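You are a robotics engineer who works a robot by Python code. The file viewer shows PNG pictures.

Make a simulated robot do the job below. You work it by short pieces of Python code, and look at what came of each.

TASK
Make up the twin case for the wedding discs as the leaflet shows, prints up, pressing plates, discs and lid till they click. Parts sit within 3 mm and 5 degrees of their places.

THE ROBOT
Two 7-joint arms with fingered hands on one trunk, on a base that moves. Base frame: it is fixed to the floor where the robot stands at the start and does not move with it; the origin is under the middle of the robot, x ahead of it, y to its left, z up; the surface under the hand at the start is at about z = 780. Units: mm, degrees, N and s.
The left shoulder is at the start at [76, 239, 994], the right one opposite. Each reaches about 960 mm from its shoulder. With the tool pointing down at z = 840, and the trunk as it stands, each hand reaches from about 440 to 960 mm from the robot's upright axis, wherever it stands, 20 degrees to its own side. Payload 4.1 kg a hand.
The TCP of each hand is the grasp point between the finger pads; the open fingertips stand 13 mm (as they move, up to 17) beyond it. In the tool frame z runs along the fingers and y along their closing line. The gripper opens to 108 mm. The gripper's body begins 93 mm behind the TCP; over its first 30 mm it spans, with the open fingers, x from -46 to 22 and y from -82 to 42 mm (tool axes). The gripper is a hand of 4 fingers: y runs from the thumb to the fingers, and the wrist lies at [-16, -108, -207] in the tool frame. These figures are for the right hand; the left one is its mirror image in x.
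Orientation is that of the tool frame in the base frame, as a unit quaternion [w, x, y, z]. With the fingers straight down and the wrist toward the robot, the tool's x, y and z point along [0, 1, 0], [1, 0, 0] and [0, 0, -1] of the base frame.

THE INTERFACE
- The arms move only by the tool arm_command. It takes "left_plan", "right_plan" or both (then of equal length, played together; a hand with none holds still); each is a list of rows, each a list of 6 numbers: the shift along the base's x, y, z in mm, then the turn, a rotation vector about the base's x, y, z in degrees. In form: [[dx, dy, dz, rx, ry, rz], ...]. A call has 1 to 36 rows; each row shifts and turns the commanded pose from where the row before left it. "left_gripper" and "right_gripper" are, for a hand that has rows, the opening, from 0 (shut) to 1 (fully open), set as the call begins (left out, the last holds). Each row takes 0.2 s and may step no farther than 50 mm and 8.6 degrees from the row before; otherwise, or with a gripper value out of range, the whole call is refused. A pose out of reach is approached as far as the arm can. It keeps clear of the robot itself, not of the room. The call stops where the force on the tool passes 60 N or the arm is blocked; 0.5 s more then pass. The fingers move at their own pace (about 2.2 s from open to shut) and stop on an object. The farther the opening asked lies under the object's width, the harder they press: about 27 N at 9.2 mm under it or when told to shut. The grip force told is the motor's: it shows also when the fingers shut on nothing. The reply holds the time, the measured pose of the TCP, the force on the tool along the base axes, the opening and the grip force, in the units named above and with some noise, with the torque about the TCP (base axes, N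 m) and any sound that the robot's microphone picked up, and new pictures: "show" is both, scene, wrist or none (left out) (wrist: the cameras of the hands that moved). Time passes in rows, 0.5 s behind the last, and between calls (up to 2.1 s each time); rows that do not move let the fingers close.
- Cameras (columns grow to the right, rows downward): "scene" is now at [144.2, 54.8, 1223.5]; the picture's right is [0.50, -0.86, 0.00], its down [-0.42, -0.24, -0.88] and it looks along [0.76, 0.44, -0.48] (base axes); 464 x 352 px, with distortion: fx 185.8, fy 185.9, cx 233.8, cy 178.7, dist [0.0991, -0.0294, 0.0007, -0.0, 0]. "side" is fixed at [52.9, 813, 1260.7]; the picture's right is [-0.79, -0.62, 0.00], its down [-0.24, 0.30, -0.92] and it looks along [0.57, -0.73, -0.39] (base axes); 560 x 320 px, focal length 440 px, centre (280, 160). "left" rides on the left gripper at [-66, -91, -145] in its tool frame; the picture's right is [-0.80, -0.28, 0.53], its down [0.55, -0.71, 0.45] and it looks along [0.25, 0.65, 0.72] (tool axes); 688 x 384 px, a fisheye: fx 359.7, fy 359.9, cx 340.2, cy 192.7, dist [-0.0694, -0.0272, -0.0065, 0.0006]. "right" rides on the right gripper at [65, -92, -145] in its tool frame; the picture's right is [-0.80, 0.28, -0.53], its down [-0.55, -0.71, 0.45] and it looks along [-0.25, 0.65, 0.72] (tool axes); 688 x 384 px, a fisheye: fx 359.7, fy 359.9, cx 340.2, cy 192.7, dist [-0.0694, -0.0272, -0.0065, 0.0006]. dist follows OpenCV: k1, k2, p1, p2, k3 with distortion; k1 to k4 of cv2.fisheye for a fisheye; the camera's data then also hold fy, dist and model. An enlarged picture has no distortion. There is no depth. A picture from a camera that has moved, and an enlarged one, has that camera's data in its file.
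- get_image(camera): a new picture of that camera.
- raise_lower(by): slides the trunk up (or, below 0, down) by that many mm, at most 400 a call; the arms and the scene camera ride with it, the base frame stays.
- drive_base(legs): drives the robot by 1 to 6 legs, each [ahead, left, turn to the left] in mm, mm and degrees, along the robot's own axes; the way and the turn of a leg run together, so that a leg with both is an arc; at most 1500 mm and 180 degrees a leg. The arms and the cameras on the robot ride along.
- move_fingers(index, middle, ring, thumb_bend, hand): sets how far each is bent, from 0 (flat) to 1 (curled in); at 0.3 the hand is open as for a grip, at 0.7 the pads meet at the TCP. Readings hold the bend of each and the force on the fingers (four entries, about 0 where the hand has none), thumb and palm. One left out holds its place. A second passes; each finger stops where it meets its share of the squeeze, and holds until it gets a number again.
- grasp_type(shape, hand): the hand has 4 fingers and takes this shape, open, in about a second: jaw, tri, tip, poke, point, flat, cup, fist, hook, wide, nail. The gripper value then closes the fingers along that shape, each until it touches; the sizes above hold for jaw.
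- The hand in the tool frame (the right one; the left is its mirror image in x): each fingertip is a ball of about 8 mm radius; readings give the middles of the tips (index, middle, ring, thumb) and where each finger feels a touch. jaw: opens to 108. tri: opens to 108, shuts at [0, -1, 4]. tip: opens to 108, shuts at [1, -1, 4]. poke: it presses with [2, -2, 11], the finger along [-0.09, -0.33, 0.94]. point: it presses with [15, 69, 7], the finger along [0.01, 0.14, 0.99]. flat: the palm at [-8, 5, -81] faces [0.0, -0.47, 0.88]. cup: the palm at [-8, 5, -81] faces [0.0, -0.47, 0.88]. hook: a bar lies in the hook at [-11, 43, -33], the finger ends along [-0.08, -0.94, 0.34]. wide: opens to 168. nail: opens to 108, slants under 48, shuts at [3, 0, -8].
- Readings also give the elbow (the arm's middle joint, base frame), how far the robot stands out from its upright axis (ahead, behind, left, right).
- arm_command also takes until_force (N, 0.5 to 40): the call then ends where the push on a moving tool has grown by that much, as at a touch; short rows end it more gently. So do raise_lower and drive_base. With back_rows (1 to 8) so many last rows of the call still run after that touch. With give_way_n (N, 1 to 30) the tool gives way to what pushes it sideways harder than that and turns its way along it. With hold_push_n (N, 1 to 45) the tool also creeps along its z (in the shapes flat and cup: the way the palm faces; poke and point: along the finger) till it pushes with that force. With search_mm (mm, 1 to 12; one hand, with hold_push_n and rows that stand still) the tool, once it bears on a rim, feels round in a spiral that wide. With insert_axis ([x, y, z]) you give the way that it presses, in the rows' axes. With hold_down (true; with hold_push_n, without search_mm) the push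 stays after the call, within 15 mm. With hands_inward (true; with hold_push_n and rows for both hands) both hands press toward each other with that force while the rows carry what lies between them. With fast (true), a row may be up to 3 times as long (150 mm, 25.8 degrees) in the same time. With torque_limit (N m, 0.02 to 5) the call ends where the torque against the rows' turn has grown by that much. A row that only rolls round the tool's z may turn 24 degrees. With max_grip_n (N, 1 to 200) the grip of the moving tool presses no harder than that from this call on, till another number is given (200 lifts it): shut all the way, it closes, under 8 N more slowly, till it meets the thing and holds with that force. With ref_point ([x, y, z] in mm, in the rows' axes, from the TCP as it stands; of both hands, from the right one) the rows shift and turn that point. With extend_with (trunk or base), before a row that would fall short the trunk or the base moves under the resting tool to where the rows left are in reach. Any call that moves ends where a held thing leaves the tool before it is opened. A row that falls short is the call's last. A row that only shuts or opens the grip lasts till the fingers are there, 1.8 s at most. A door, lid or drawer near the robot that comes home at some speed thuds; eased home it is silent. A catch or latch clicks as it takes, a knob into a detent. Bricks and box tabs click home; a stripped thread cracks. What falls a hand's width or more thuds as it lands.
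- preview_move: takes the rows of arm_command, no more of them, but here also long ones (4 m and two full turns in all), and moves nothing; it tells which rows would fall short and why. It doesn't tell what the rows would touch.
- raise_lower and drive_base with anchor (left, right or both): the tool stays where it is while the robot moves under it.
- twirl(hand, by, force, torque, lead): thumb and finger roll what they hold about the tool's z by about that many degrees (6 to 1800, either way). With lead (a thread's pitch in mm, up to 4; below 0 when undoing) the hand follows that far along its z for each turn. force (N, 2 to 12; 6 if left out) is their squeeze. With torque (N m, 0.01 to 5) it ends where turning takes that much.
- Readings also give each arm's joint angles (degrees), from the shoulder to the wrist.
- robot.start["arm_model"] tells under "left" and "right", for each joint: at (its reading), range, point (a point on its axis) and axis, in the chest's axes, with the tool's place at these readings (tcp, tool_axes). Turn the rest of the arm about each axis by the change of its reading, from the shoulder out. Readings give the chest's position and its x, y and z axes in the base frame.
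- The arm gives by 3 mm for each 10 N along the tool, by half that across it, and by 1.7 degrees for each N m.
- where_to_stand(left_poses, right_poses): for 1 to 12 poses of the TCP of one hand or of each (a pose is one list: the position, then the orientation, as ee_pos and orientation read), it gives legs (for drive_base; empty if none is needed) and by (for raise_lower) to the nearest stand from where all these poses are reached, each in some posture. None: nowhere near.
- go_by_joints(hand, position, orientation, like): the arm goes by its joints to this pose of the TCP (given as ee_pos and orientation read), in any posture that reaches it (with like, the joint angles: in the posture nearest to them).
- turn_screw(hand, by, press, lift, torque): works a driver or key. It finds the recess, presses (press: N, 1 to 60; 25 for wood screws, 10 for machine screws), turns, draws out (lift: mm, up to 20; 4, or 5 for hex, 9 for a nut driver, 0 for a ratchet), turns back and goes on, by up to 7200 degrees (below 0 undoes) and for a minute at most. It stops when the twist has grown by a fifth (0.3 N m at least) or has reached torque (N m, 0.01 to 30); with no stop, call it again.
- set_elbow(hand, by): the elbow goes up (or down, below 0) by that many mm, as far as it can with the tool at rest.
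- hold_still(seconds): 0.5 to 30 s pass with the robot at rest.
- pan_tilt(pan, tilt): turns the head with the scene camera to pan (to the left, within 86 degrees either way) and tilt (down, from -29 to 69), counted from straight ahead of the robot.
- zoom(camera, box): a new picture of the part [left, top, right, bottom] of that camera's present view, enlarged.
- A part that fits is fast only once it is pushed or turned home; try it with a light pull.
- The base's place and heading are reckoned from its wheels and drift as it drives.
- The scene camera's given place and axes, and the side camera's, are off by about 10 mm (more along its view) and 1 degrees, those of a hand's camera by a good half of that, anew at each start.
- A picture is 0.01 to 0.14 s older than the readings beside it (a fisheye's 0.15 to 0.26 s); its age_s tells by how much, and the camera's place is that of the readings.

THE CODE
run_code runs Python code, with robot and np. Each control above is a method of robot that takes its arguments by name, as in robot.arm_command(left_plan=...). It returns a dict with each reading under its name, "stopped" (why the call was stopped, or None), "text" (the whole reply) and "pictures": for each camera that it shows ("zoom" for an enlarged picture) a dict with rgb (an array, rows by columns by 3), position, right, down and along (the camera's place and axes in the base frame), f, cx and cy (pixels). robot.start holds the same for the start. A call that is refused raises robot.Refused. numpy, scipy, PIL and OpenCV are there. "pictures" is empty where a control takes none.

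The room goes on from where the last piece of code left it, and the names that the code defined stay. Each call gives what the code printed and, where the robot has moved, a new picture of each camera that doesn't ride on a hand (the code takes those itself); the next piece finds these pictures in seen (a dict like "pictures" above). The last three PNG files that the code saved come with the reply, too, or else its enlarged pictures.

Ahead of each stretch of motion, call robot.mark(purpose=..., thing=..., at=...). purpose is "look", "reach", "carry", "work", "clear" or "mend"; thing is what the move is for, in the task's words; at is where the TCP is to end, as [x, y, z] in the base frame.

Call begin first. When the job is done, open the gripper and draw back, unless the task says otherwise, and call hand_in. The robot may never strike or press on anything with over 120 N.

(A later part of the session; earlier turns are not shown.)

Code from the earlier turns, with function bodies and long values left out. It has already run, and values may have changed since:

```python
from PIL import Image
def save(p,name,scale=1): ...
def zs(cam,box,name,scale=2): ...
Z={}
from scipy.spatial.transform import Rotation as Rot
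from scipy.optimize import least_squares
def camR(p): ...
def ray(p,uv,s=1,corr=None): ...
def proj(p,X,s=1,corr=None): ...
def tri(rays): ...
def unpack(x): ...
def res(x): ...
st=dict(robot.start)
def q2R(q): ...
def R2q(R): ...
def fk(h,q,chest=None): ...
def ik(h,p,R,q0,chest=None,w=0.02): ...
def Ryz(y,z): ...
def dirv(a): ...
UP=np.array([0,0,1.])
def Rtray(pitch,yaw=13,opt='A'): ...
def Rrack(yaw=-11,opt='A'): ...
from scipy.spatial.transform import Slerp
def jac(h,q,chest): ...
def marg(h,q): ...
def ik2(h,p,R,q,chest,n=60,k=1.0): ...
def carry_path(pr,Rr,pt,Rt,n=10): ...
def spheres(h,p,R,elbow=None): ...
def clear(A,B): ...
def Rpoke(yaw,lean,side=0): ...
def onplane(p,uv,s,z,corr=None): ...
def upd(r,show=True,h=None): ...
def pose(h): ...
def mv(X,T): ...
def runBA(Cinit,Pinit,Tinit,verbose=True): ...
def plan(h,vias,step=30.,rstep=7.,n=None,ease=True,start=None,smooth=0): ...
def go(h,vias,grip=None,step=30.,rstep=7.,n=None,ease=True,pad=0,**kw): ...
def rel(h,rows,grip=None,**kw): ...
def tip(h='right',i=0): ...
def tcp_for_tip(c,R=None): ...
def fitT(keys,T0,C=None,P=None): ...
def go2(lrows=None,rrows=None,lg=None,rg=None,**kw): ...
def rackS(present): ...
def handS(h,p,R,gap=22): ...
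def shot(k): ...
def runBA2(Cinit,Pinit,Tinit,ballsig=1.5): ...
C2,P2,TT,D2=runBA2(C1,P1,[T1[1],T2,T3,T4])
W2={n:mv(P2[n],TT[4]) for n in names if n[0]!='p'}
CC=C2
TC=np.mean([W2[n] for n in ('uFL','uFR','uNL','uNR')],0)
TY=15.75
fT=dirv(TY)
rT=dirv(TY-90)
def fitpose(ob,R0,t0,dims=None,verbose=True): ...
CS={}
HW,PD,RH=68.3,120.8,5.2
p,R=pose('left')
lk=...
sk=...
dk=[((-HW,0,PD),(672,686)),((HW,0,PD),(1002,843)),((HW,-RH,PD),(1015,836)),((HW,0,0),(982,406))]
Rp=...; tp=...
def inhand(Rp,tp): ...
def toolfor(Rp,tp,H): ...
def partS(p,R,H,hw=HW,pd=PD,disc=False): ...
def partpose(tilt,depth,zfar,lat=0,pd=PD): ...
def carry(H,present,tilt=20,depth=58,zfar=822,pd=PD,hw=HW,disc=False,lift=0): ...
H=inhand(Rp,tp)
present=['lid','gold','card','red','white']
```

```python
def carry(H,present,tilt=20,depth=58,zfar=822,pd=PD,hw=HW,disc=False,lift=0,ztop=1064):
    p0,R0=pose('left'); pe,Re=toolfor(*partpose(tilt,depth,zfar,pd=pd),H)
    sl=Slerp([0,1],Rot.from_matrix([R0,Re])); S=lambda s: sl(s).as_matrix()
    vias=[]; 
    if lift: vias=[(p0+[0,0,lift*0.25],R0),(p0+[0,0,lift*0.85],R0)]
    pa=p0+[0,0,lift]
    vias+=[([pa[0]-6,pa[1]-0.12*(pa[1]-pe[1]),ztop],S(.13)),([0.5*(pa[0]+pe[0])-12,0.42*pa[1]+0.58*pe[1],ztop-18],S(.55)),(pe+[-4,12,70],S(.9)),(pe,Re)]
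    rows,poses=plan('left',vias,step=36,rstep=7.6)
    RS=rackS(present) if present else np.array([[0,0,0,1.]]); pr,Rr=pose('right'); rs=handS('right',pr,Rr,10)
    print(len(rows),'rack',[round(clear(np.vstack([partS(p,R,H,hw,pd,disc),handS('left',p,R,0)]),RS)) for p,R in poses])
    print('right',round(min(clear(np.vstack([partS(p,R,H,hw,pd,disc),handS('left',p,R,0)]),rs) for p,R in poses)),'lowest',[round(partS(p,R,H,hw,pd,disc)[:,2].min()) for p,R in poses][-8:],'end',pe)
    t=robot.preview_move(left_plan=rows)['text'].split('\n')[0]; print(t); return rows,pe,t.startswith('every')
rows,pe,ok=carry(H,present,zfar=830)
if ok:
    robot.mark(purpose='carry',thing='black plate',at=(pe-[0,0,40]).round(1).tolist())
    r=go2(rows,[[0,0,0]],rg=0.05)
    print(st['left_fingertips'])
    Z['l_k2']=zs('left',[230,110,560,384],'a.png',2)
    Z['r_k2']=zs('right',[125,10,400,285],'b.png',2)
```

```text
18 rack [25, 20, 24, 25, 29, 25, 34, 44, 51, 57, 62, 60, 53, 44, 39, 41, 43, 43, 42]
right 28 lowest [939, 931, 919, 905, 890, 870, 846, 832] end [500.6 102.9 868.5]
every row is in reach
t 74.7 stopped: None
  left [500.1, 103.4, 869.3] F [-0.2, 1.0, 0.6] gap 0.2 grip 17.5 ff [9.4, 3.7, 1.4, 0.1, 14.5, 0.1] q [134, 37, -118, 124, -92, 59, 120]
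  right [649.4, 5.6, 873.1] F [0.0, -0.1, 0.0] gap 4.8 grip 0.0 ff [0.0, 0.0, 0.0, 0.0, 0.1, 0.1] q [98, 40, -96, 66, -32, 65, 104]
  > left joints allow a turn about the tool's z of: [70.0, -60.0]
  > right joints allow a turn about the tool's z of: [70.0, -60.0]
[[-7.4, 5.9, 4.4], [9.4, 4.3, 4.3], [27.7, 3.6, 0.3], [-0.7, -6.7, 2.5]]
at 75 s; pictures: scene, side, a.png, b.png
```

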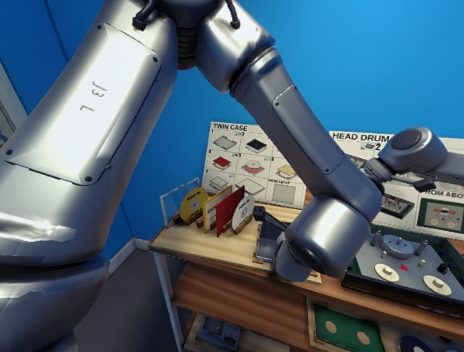

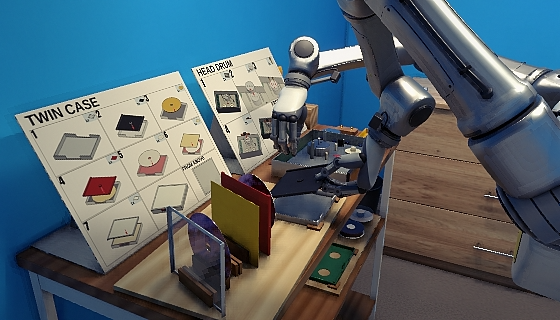

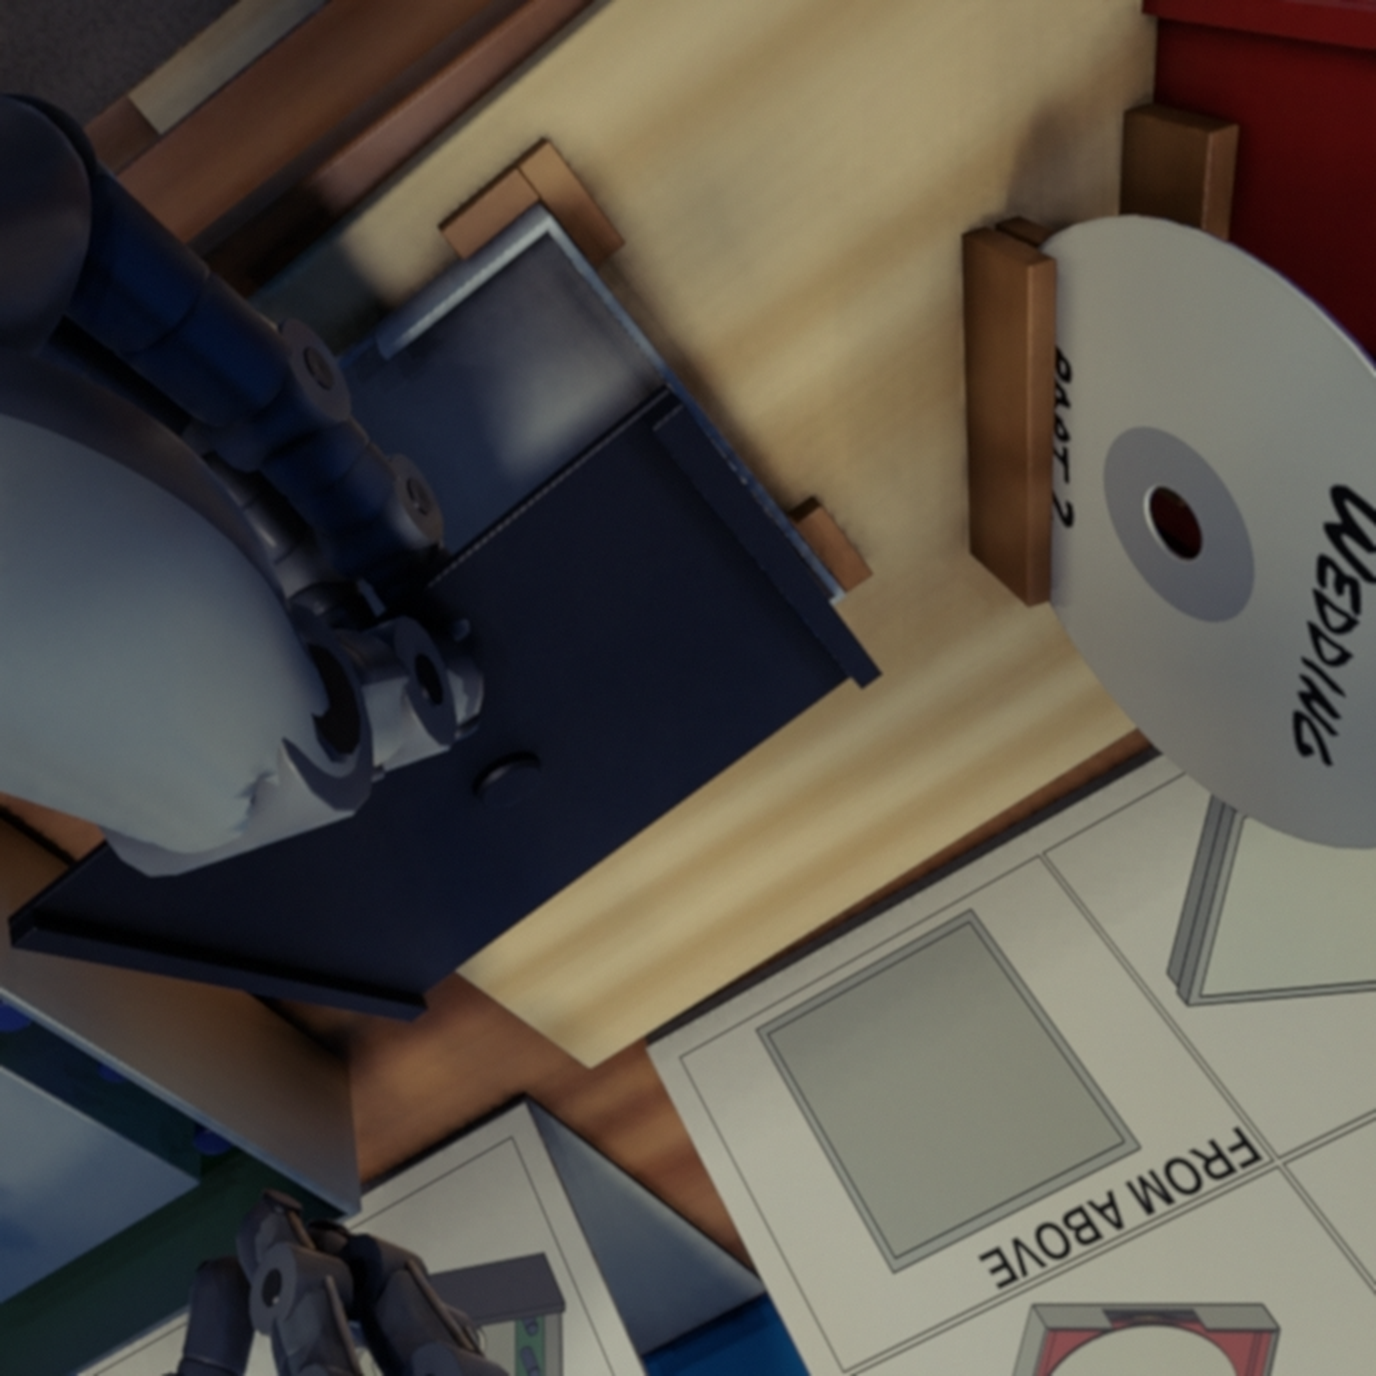

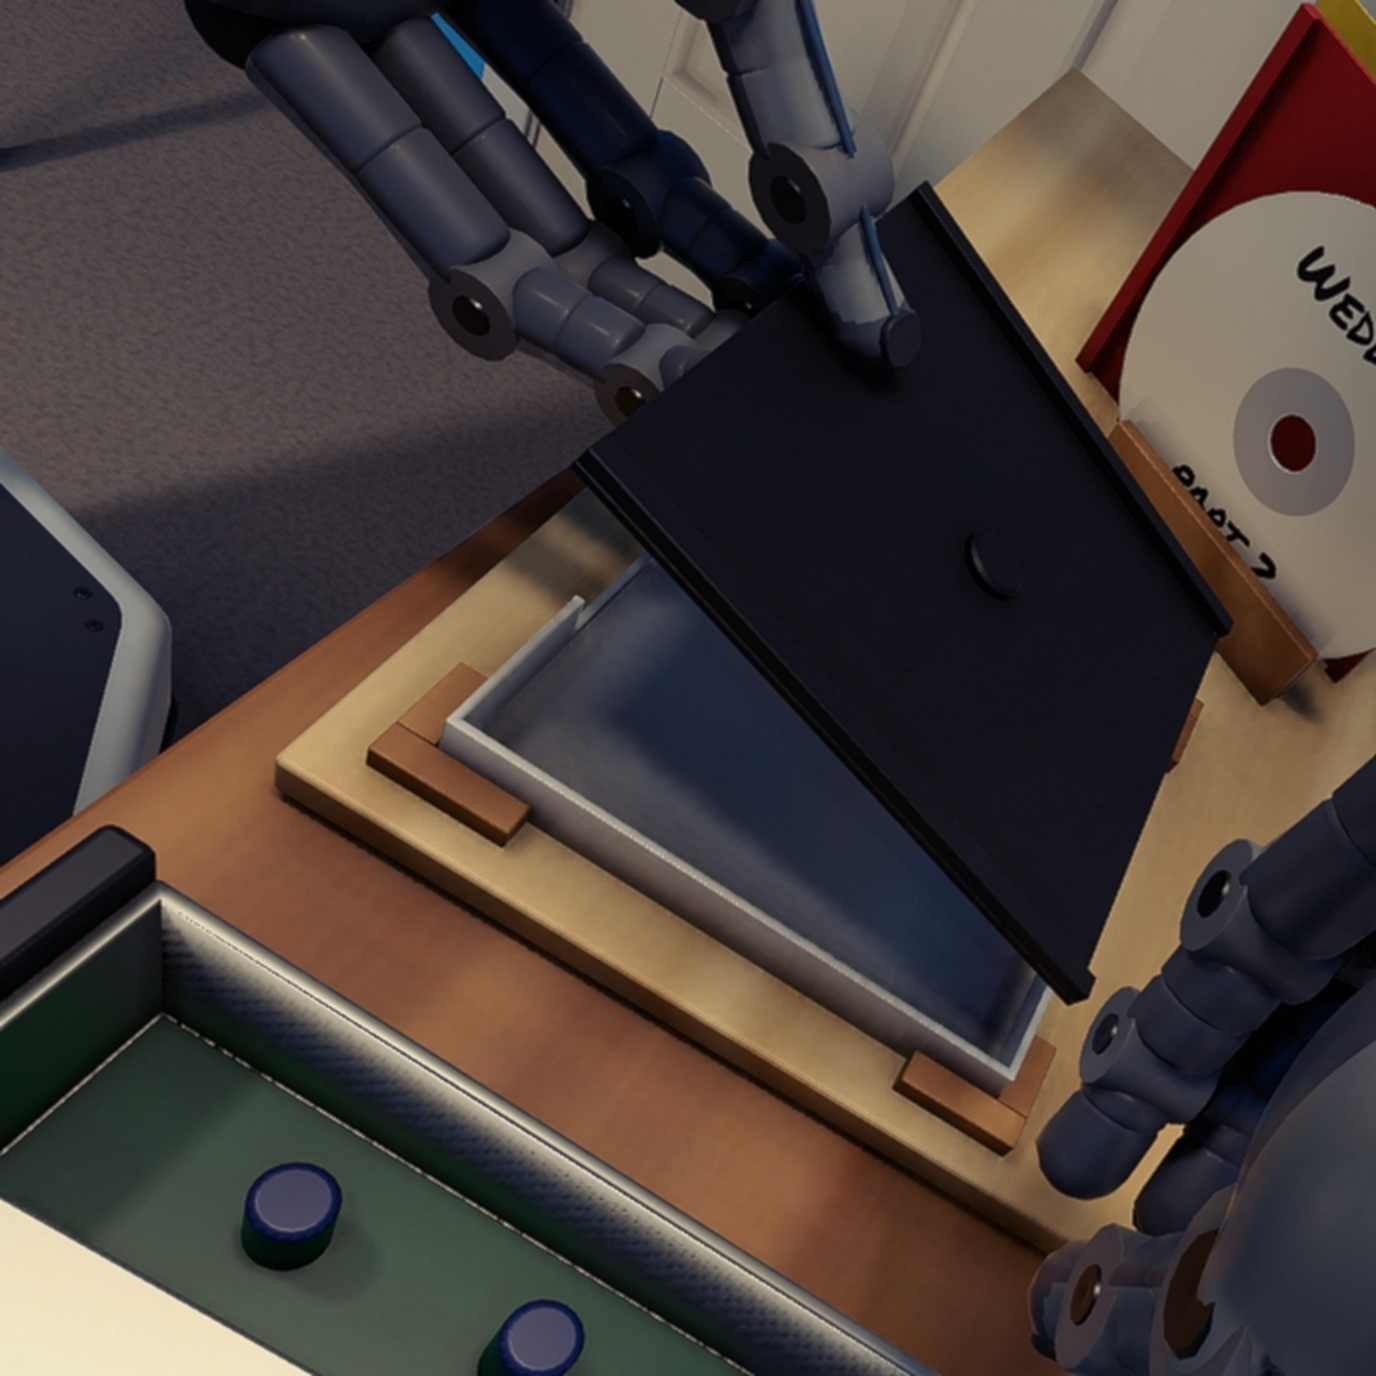

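```python
from scipy.ndimage import map_coordinates, gaussian_filter
from PIL import ImageDraw
RT=np.array([fT,rT,-UP]).T   # tray frame: depth, right, down ; origin TC (top of walls)
def T2W(X): return np.asarray(X,float)@np.array([fT,rT,UP])+TC
def W2T(X): return (np.asarray(X,float)-TC)@np.array([fT,rT,UP]).T
TD,TW,WT=62.95,70.85,2.0
def traysegs(side):
    s=side; return [((-TD,s*TW,0),(TD,s*TW,0)),((-TD+WT,s*(TW-WT),0),(TD-WT,s*(TW-WT),0)),((-TD,s*TW,0),(-TD,s*30,0)),((-TD+WT,s*(TW-WT),0),(-TD+WT,s*30,0)),((TD,s*TW,0),(TD,s*30,0)),((TD-WT,s*(TW-WT),0),(TD-WT,s*30,0))]
def overlay(k,curves,name,s=2,crop=None):
    im=Image.fromarray(Z[k]['rgb'].astype(np.uint8)); im=im.resize((im.width*s,im.height*s),Image.LANCZOS)
    im=Image.fromarray((255*(np.asarray(im)/255.)**0.7).astype(np.uint8)); dr=ImageDraw.Draw(im)
    for X,col in curves:
        for u,v in proj(Z[k],X,s,CS.get(k,CC[k[0]])): dr.ellipse([u-1,v-1,u+1,v+1],fill=col)
    if crop: im=im.crop(crop)
    im.save(name)
def samp(segs,n=14,e=0.06): return np.array([np.array(a)*(1-t)+np.array(b)*t for a,b in segs for t in np.linspace(e,1-e,n)])
def fitcam(k,s,pts,sp=0.8,sr=0.15):
    X=np.array([W2[n] if n in W2 else P2[n] for n in pts]); u=np.array(list(pts.values()),float)
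    w=np.array([1.5 if n[0] in 'uk' else 4 for n in pts])[:,None]
    f=lambda x: np.concatenate([((proj(Z[k],X,s,CC[k[0]]+x)-u)/w).ravel(),x[:3]/sp,x[3:]/sr])
    x=least_squares(f,np.zeros(6),loss='soft_l1').x; CS[k]=CC[k[0]]+x
    print(k,'cam',np.round(x,2).tolist(),'res',np.round(proj(Z[k],X,s,CS[k])-u).astype(int).tolist())
fitcam('l_k2',2,dict(kNL=(545,139),uNL=(541,202),kFL=(872,573),uFL=(847,596),bFR=(591,1068),wh_=(1175,523),pBR=(647,1043)))
fitcam('r_k2',2,dict(uNR=(445,719),uFR=(1011,1080),kNR=(368,750),kFR=(1011,1140),kFL=(1203,703),bNR=(276,760),bNL=(1076,68),wh_=(1293,443)))
lk=[((-HW,0,0),(672,385)),((-HW,-RH,0),(685,405)),((-HW+5,-RH,0),(656,429)),((-HW,-RH,PD),(882,674)),((-HW+5,-RH,PD),(862,688)),((HW,0,0),(9,920)),((HW,-RH,0),(13,947)),((HW,-RH,PD),(415,1021)),((HW-5,-RH,PD),(428,1010))]
rk=[((HW,-RH,0),(586,453)),((HW,0,0),(572,464)),((HW,0,PD),(1069,1004)),((HW,-RH,PD),(1087,996)),((HW-5,-RH,PD),(1097,980)),((-HW,-RH,0),(926,182)),((-HW,-RH,PD),(1232,626))]
def report(Rp,tp,hw=HW,pd=PD):
    for nm,X in (('nearL',(-hw,0,0)),('nearR',(hw,0,0)),('farL',(-hw,0,pd)),('farR',(hw,0,pd))): print('  ',nm,W2T(Rp@X+tp),end='')
    print()
p,R=pose('left')
for ob in ([('l_k2',2,lk)],[('r_k2',2,rk)],[('l_k2',2,lk),('r_k2',2,rk)]):
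    Rp,tp=fitpose(ob,R@H[0],p+R@H[1]); report(Rp,tp)
H2=inhand(Rp,tp); print(H2[1],np.degrees(Rot.from_matrix(H2[0]).as_rotvec()))
for n in ('uFL','uFR','uNL','uNR','kFL','kFR','kNL','kNR'): print(n,W2T(W2[n]))
```

```text
l_k2 cam [2.04, 0.03, 1.43, 0.0, -0.06, 0.12] res [[1, -1], [4, 12], [0, -1], [-3, -2], [-2, 2], [-2, 0], [-1, 5]]
r_k2 cam [0.19, -0.93, -1.32, 0.09, -0.15, 0.11] res [[0, 0], [0, 0], [0, -3], [1, 4], [-1, 0], [-1, -2], [-4, -1], [-1, 1]]
res [-7, 0, 0, 1, 2, -1, 0, 0, 1, 0, 1, -1, 0, 2, -3, 0, 0, 0]
   nearL [-54.9 -67.   62.1]   nearR [-54.   69.4  68.8]   farL [ 59.1 -65.8  22.2]   farR [60.  70.6 28.9]
res [4, -5, -1, 2, -1, 1, 2, 1, -1, -1, -1, 1, 1, -3]
   nearL [-56.2 -67.3  62.4]   nearR [-55.4  69.1  70.1]   farL [ 57.9 -65.7  22.8]   farR [58.7 70.6 30.5]
res [-6, -3, 1, -2, 2, -3, 1, -1, 3, -1, -3, 0, -4, 3, -4, 1, -1, 0, 6, 0, 1, 6, -2, 3, 1, 3, -2, 1, 2, 0, 3, -3]
   nearL [-55.7 -67.3  63. ]   nearR [-54.9  69.1  69.7]   farL [ 58.2 -66.1  23. ]   farR [59.1 70.3 29.6]
[ 9.8 -0.5 -8. ] [ 2.3  0.9 -7.3]
uFL [ 63.  -71.1  -0.2]
uFR [62.9 71.  -0. ]
uNL [-62.8 -70.5  -0. ]
uNR [-63.   70.6   0.2]
kFL [ 71.3 -80.   -8.9]
kFR [70.9 78.5 -8.3]
kNL [-71.5 -79.8  -8.9]
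kNR [-71.3  78.6  -8.9]
at 75 s; pictures: none, as the robot has not moved
```

```python
def movepart(Rp,tp,Rd,td,n=None,step=12,rstep=4,**kw):
    """shift the left tool by the motion that takes the part from (Rp,tp) to (Rd,td)"""
    p,R=pose('left'); D=Rd@Rp.T
    return go('left',[(td+D@(p-tp),D@R)],n=n,step=step,rstep=rstep,**kw)
Rd,td=partpose(19,57.5,TC[2]+3)
r=movepart(Rp,tp,Rd,td,pad=2)
```

```text
t 76.4 stopped: None
  left [499.4, 103.8, 847.1] F [-0.2, 1.2, -0.8] gap 0.2 grip 18.2 ff [9.3, 3.5, 1.7, 0.0, 14.3, 0.1] q [133, 33, -120, 124, -94, 60, 123]
  > left joints allow a turn about the tool's z of: [60.0, -60.0]
at 76 s; pictures: scene, side
```

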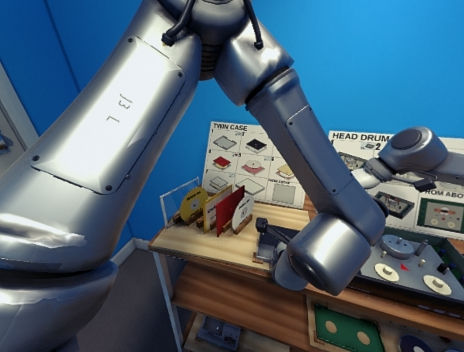

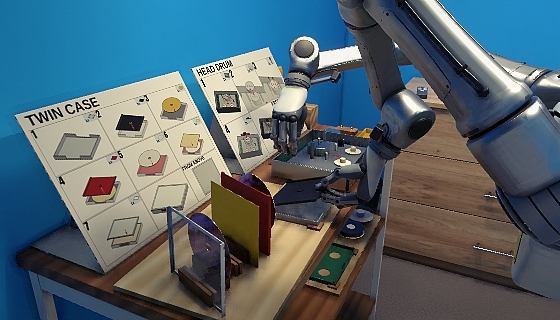

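```python
def rawproj(p,X):
    c=(np.asarray(X,float)-p['position'])@camR(p); a=c[...,:2]/c[...,2:]; r=np.linalg.norm(a,axis=-1,keepdims=True); k=p.get('dist',np.zeros(5))
    if p.get('model')=='fisheye':
        th=np.arctan(r); a=a/r*th*(1+k[0]*th**2+k[1]*th**4+k[2]*th**6+k[3]*th**8)
    else: a=a*(1+k[0]*r**2+k[1]*r**4)
    return a*p['f']+[p['cx'],p['cy']]
def look(cam,X,name,key,m=8,s=2):
    p=robot.get_image(camera=cam)['pictures'][cam]; u=rawproj(p,X); hh,ww=p['rgb'].shape[:2]
    b=[max(0,u[:,0].min()-m),max(0,u[:,1].min()-m),min(ww,u[:,0].max()+m),min(hh,u[:,1].max()+m)]
    Z[key]=zs(cam,[int(round(x)) for x in b],name,s); return Z[key]
look('left',T2W([[-72,-80,-9],[72,-80,-9],[-55,-68,45],[64,-40,0]]),'a.png','l_k3')
look('right',T2W([[-72,80,-9],[72,80,-9],[-55,68,45],[72,-80,0]]),'b.png','r_k3')
look('side',T2W([[-72,80,-9],[72,80,-9],[-55,68,45],[72,-80,0],[-72,-80,-9]]),'c.png','d_k3',s=3)
```

```text
at 76 s; pictures: a.png, b.png, c.png
```

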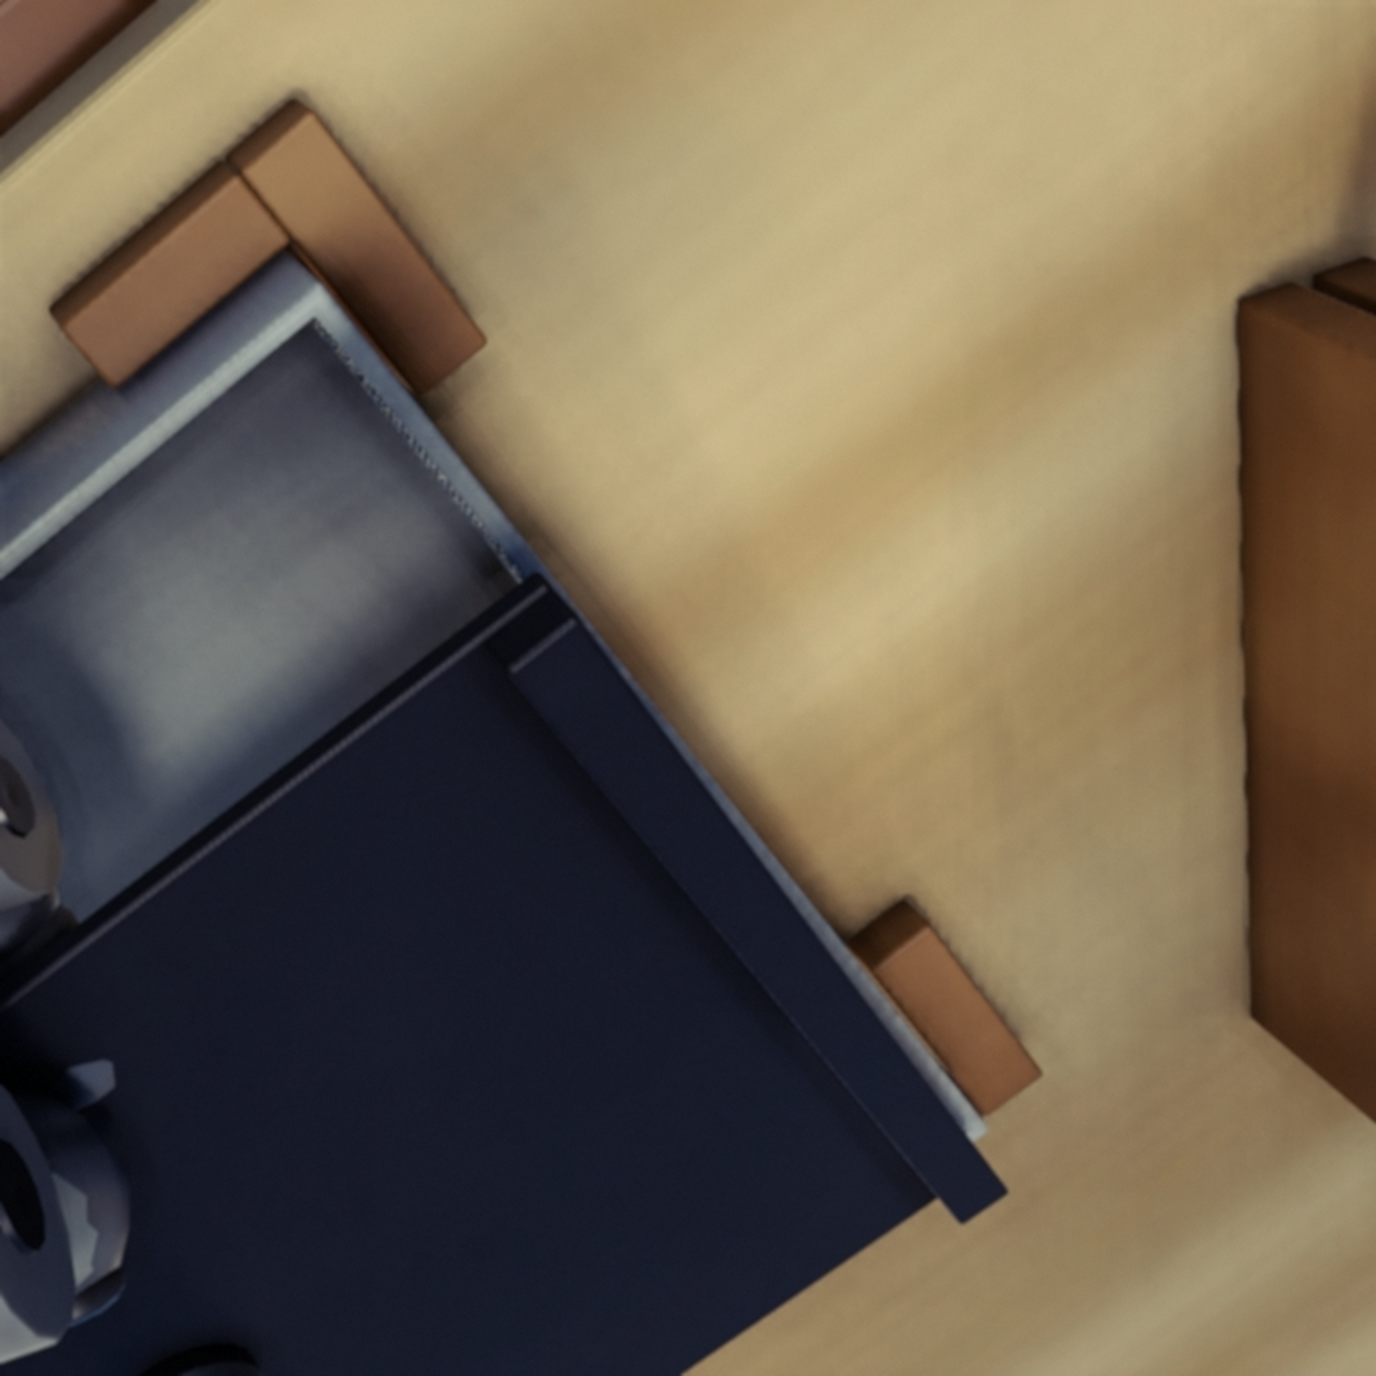

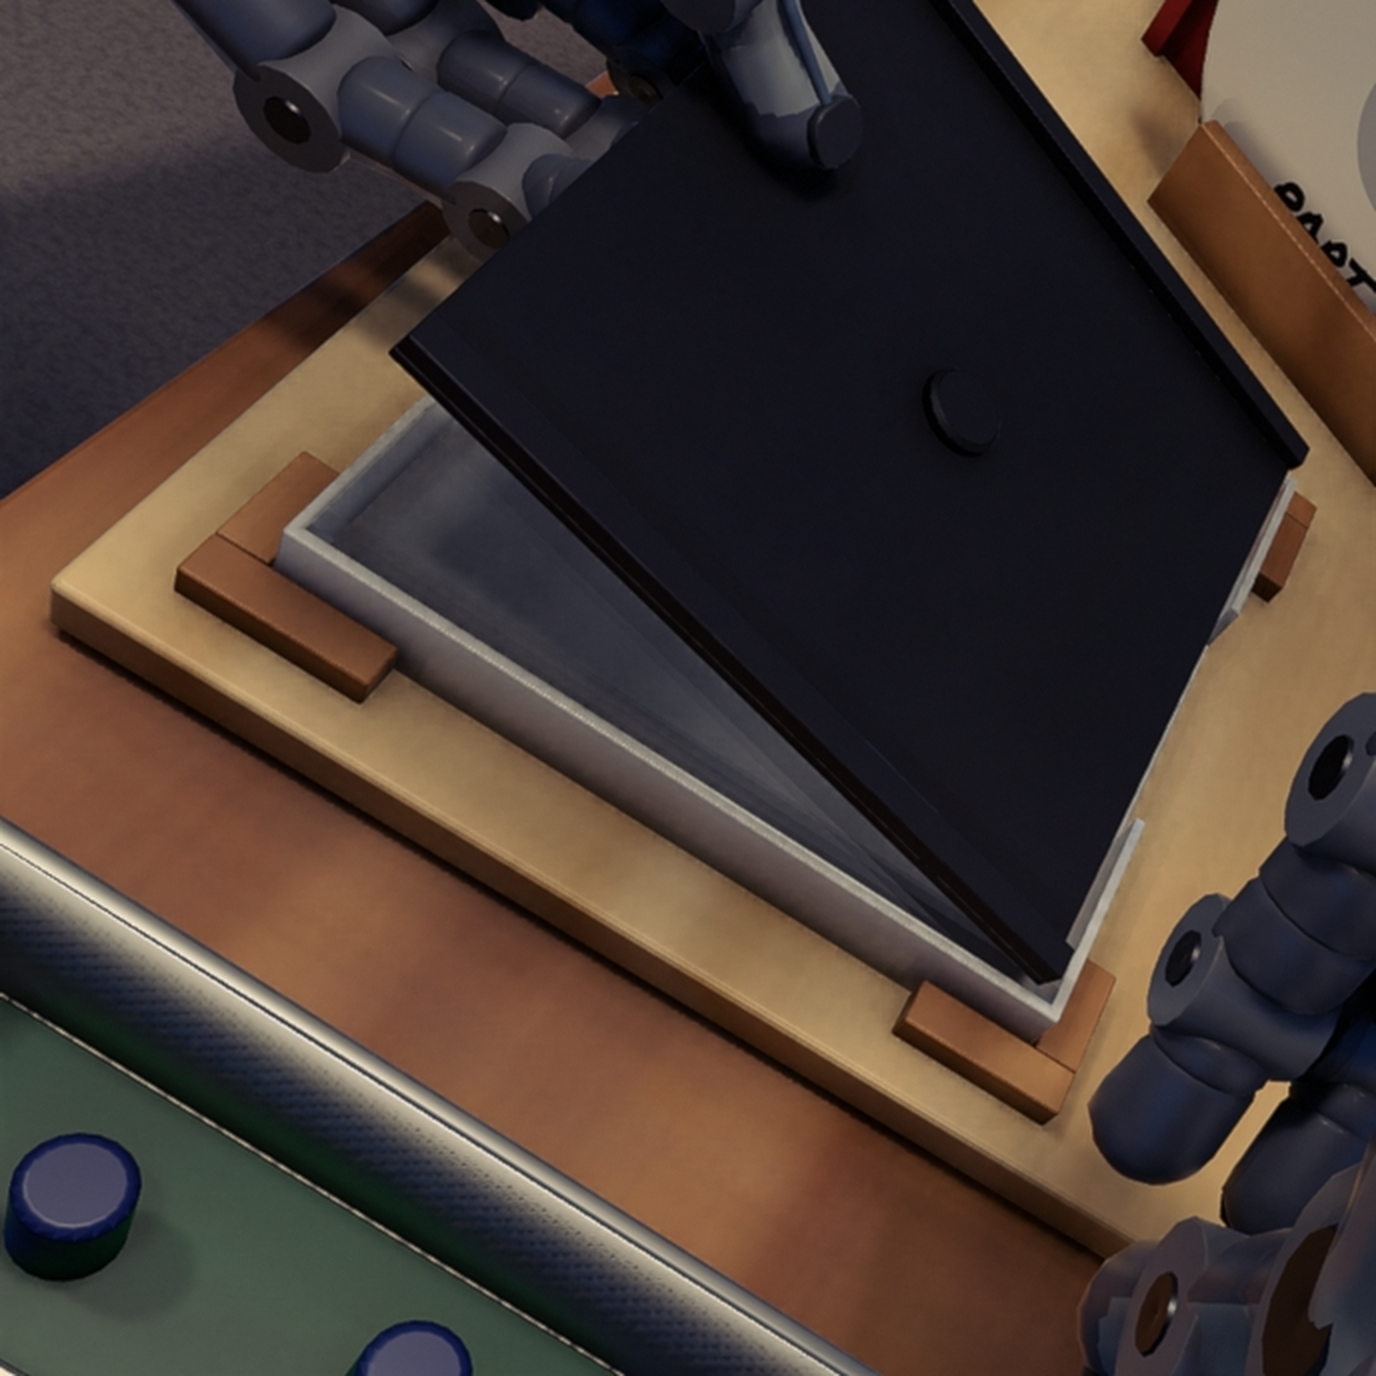

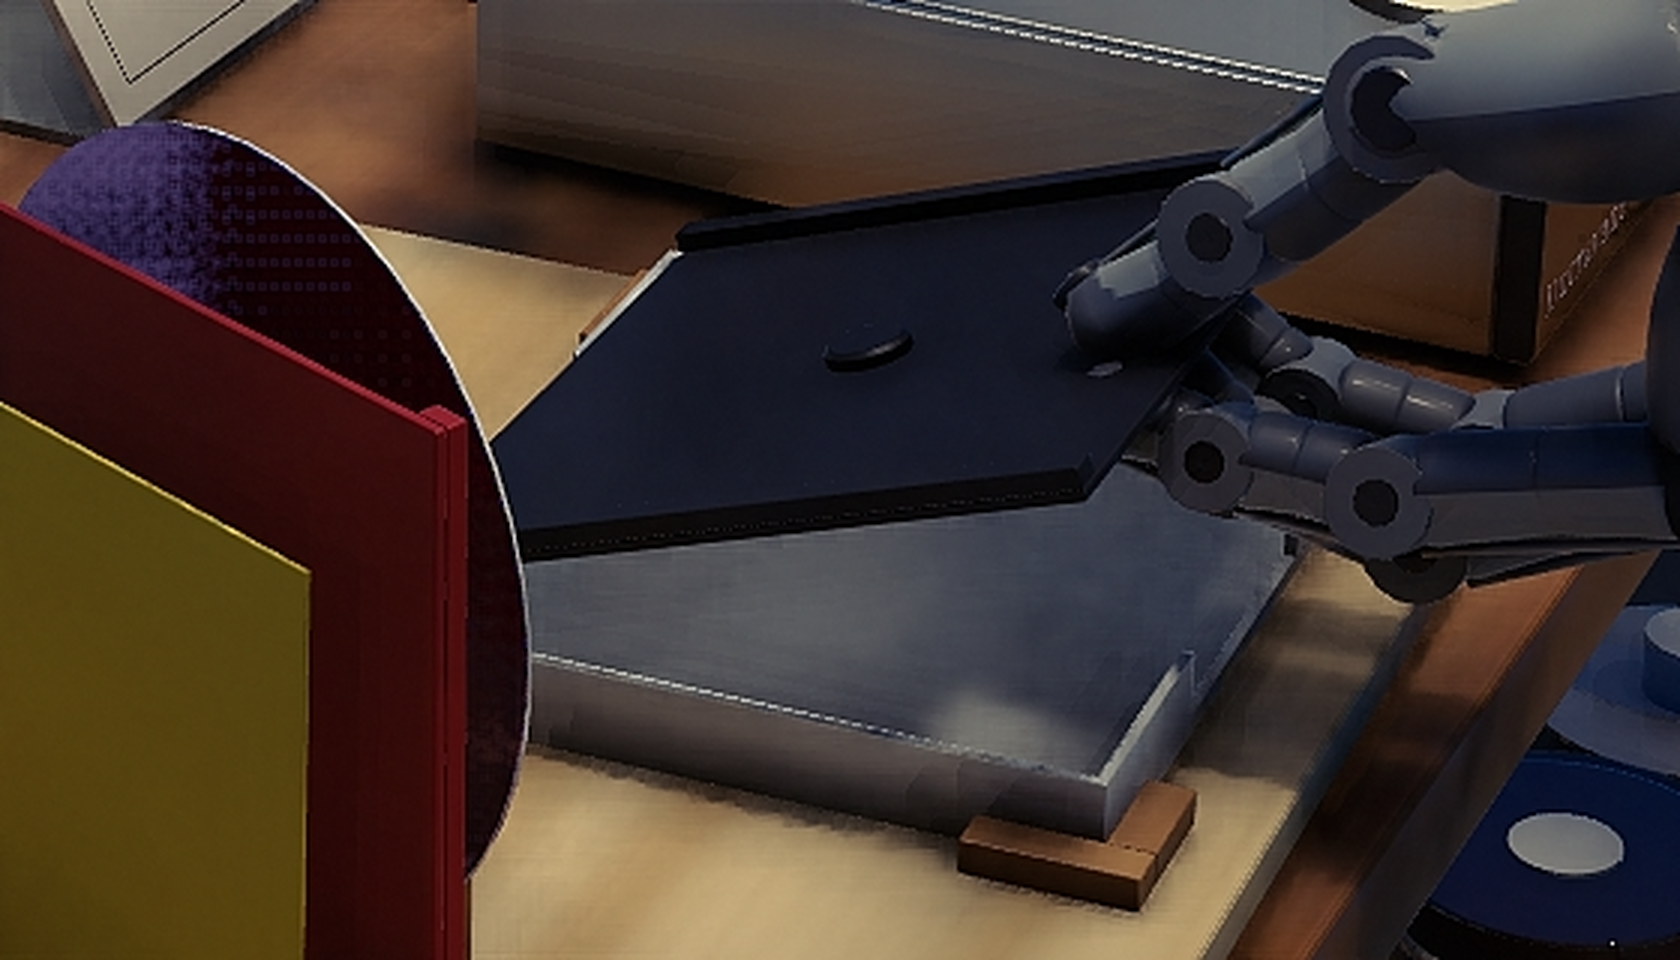

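```python
fitcam('l_k3',2,dict(uNL=(325,286),kNL=(314,113),kFL=(1042,1074),uFL=(987,1130)),sp=1.2)
fitcam('r_k3',2,dict(uNR=(284,531),uFR=(1057,1021),uFL=(1297,483),kNR=(177,571),kFR=(1056,1107),kFL=(1316,506),bNR=(51,580)))
fitcam('d_k3',3,dict(uNL=(1106,785),kNL=(1144,881),rNTb_=(440,435),cNT_=(310,572)))
lk=[((-HW,0,0),(540,572)),((-HW,-RH,0),(577,620)),((-HW+5,-RH,0),(511,671)),((-HW,-RH,PD),(1008,1192)),((-HW+5,-RH,PD),(962,1224))]
rk=[((HW,-RH,0),(409,335)),((HW,0,0),(389,352)),((HW,0,PD),(1043,985)),((HW,-RH,PD),(1064,975)),((-HW,-RH,PD),(1309,450))]
dk=[((-HW,0,0),(1086,497)),((-HW,-RH,0),(1081,470)),((HW,-RH,PD),(683,224))]
Rp,tp=fitpose([('l_k3',2,lk),('r_k3',2,rk),('d_k3',3,dk)],Rd,td); report(Rp,tp)
print('cam',W2T(ray(Z['l_k3'],(0,0),2,CS['l_k3'])[0]),'inner corner',W2T(onplane(Z['l_k3'],(316,320),2,TC[2],CS['l_k3'])),'outer',W2T(onplane(Z['l_k3'],(325,286),2,TC[2],CS['l_k3'])),W2T(onplane(Z['l_k3'],(987,1130),2,TC[2],CS['l_k3'])))
for X,u in lk: z=(Rp@np.array(X)+tp)[2]; print(X,W2T(onplane(Z['l_k3'],u,2,z,CS['l_k3'])))
```

```text
l_k3 cam [1.67, -0.49, -0.16, 0.1, 0.11, -0.06] res [[-4, 2], [3, -1], [0, 0], [0, -1]]
r_k3 cam [0.02, -0.98, -1.0, 0.07, -0.14, 0.25] res [[-1, -1], [-1, 1], [-1, -1], [1, -2], [2, 1], [0, 0], [0, 4]]
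d_k3 cam [0.03, -0.04, 0.05, 0.0, -0.02, 0.05] res [[1, 0], [-2, 0], [0, -2], [2, 1]]
res [-4, 1, 1, 0, 6, -3, -3, 2, 2, -2, 0, 0, -1, 1, -1, 0, 2, 3, -2, -2, 1, 1, 0, -1, 2, -3]
   nearL [-56.9 -67.   44. ]   nearR [-56.8  69.6  41.4]   farL [ 57.6 -67.8   5.7]   farR [57.7 68.8  3.1]
cam [-147.   -58.   179.2] inner corner [-60.9 -68.6   0. ] outer [-62.8 -70.9   0. ] [ 62.8 -71.    0. ]
(-68.3, 0, 0) [-56.8 -67.2  44. ]
(-68.3, -5.2, 0) [-55.3 -66.9  48.9]
(-63.3, -5.2, 0) [-55.4 -61.5  48.8]
(-68.3, -5.2, 120.8) [ 59.4 -68.1  10.6]
(-63.3, -5.2, 120.8) [ 59.3 -62.5  10.5]
at 76 s; pictures: none, as the robot has not moved
```

```python
p,R=pose('left')
def tool_after(Rd,td,Rp,tp,p,R): D=Rd@Rp.T; return td+D@(p-tp),D@R
v1=tool_after(*partpose(18.5,57.3,TC[2]+2.5,lat=0.1),Rp,tp,p,R); v2=tool_after(*partpose(18.5,57.5,TC[2]-12.5,lat=0.1),Rp,tp,p,R)
rows=plan('left',[v1],n=2,ease=False)[0]+plan('left',[v2],n=5,ease=False,start=v1)[0]
r=rel('left',rows,until_force=3)
look('left',T2W([[-72,-80,-9],[72,-80,-9],[-55,-68,45],[64,-40,0]]),'a.png','l_k4')
look('right',T2W([[-72,80,-9],[72,80,-9],[-55,68,45],[72,-80,0]]),'b.png','r_k4')
look('side',T2W([[-110,80,-9],[72,80,-9],[-55,68,45],[72,-80,0],[-110,-80,-9]]),'c.png','d_k4',s=3)
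```

```text
t 78.3 stopped: None
  left [499.3, 103.2, 830.5] F [-0.3, 0.4, -0.1] gap 0.2 grip 18.3 ff [9.5, 3.5, 3.0, 0.0, 16.1, 0.0] q [131, 32, -120, 124, -97, 59, 126]
  > left joints allow a turn about the tool's z of: [60.0, -60.0]
at 78 s; pictures: scene, side, a.png, b.png, c.png
```

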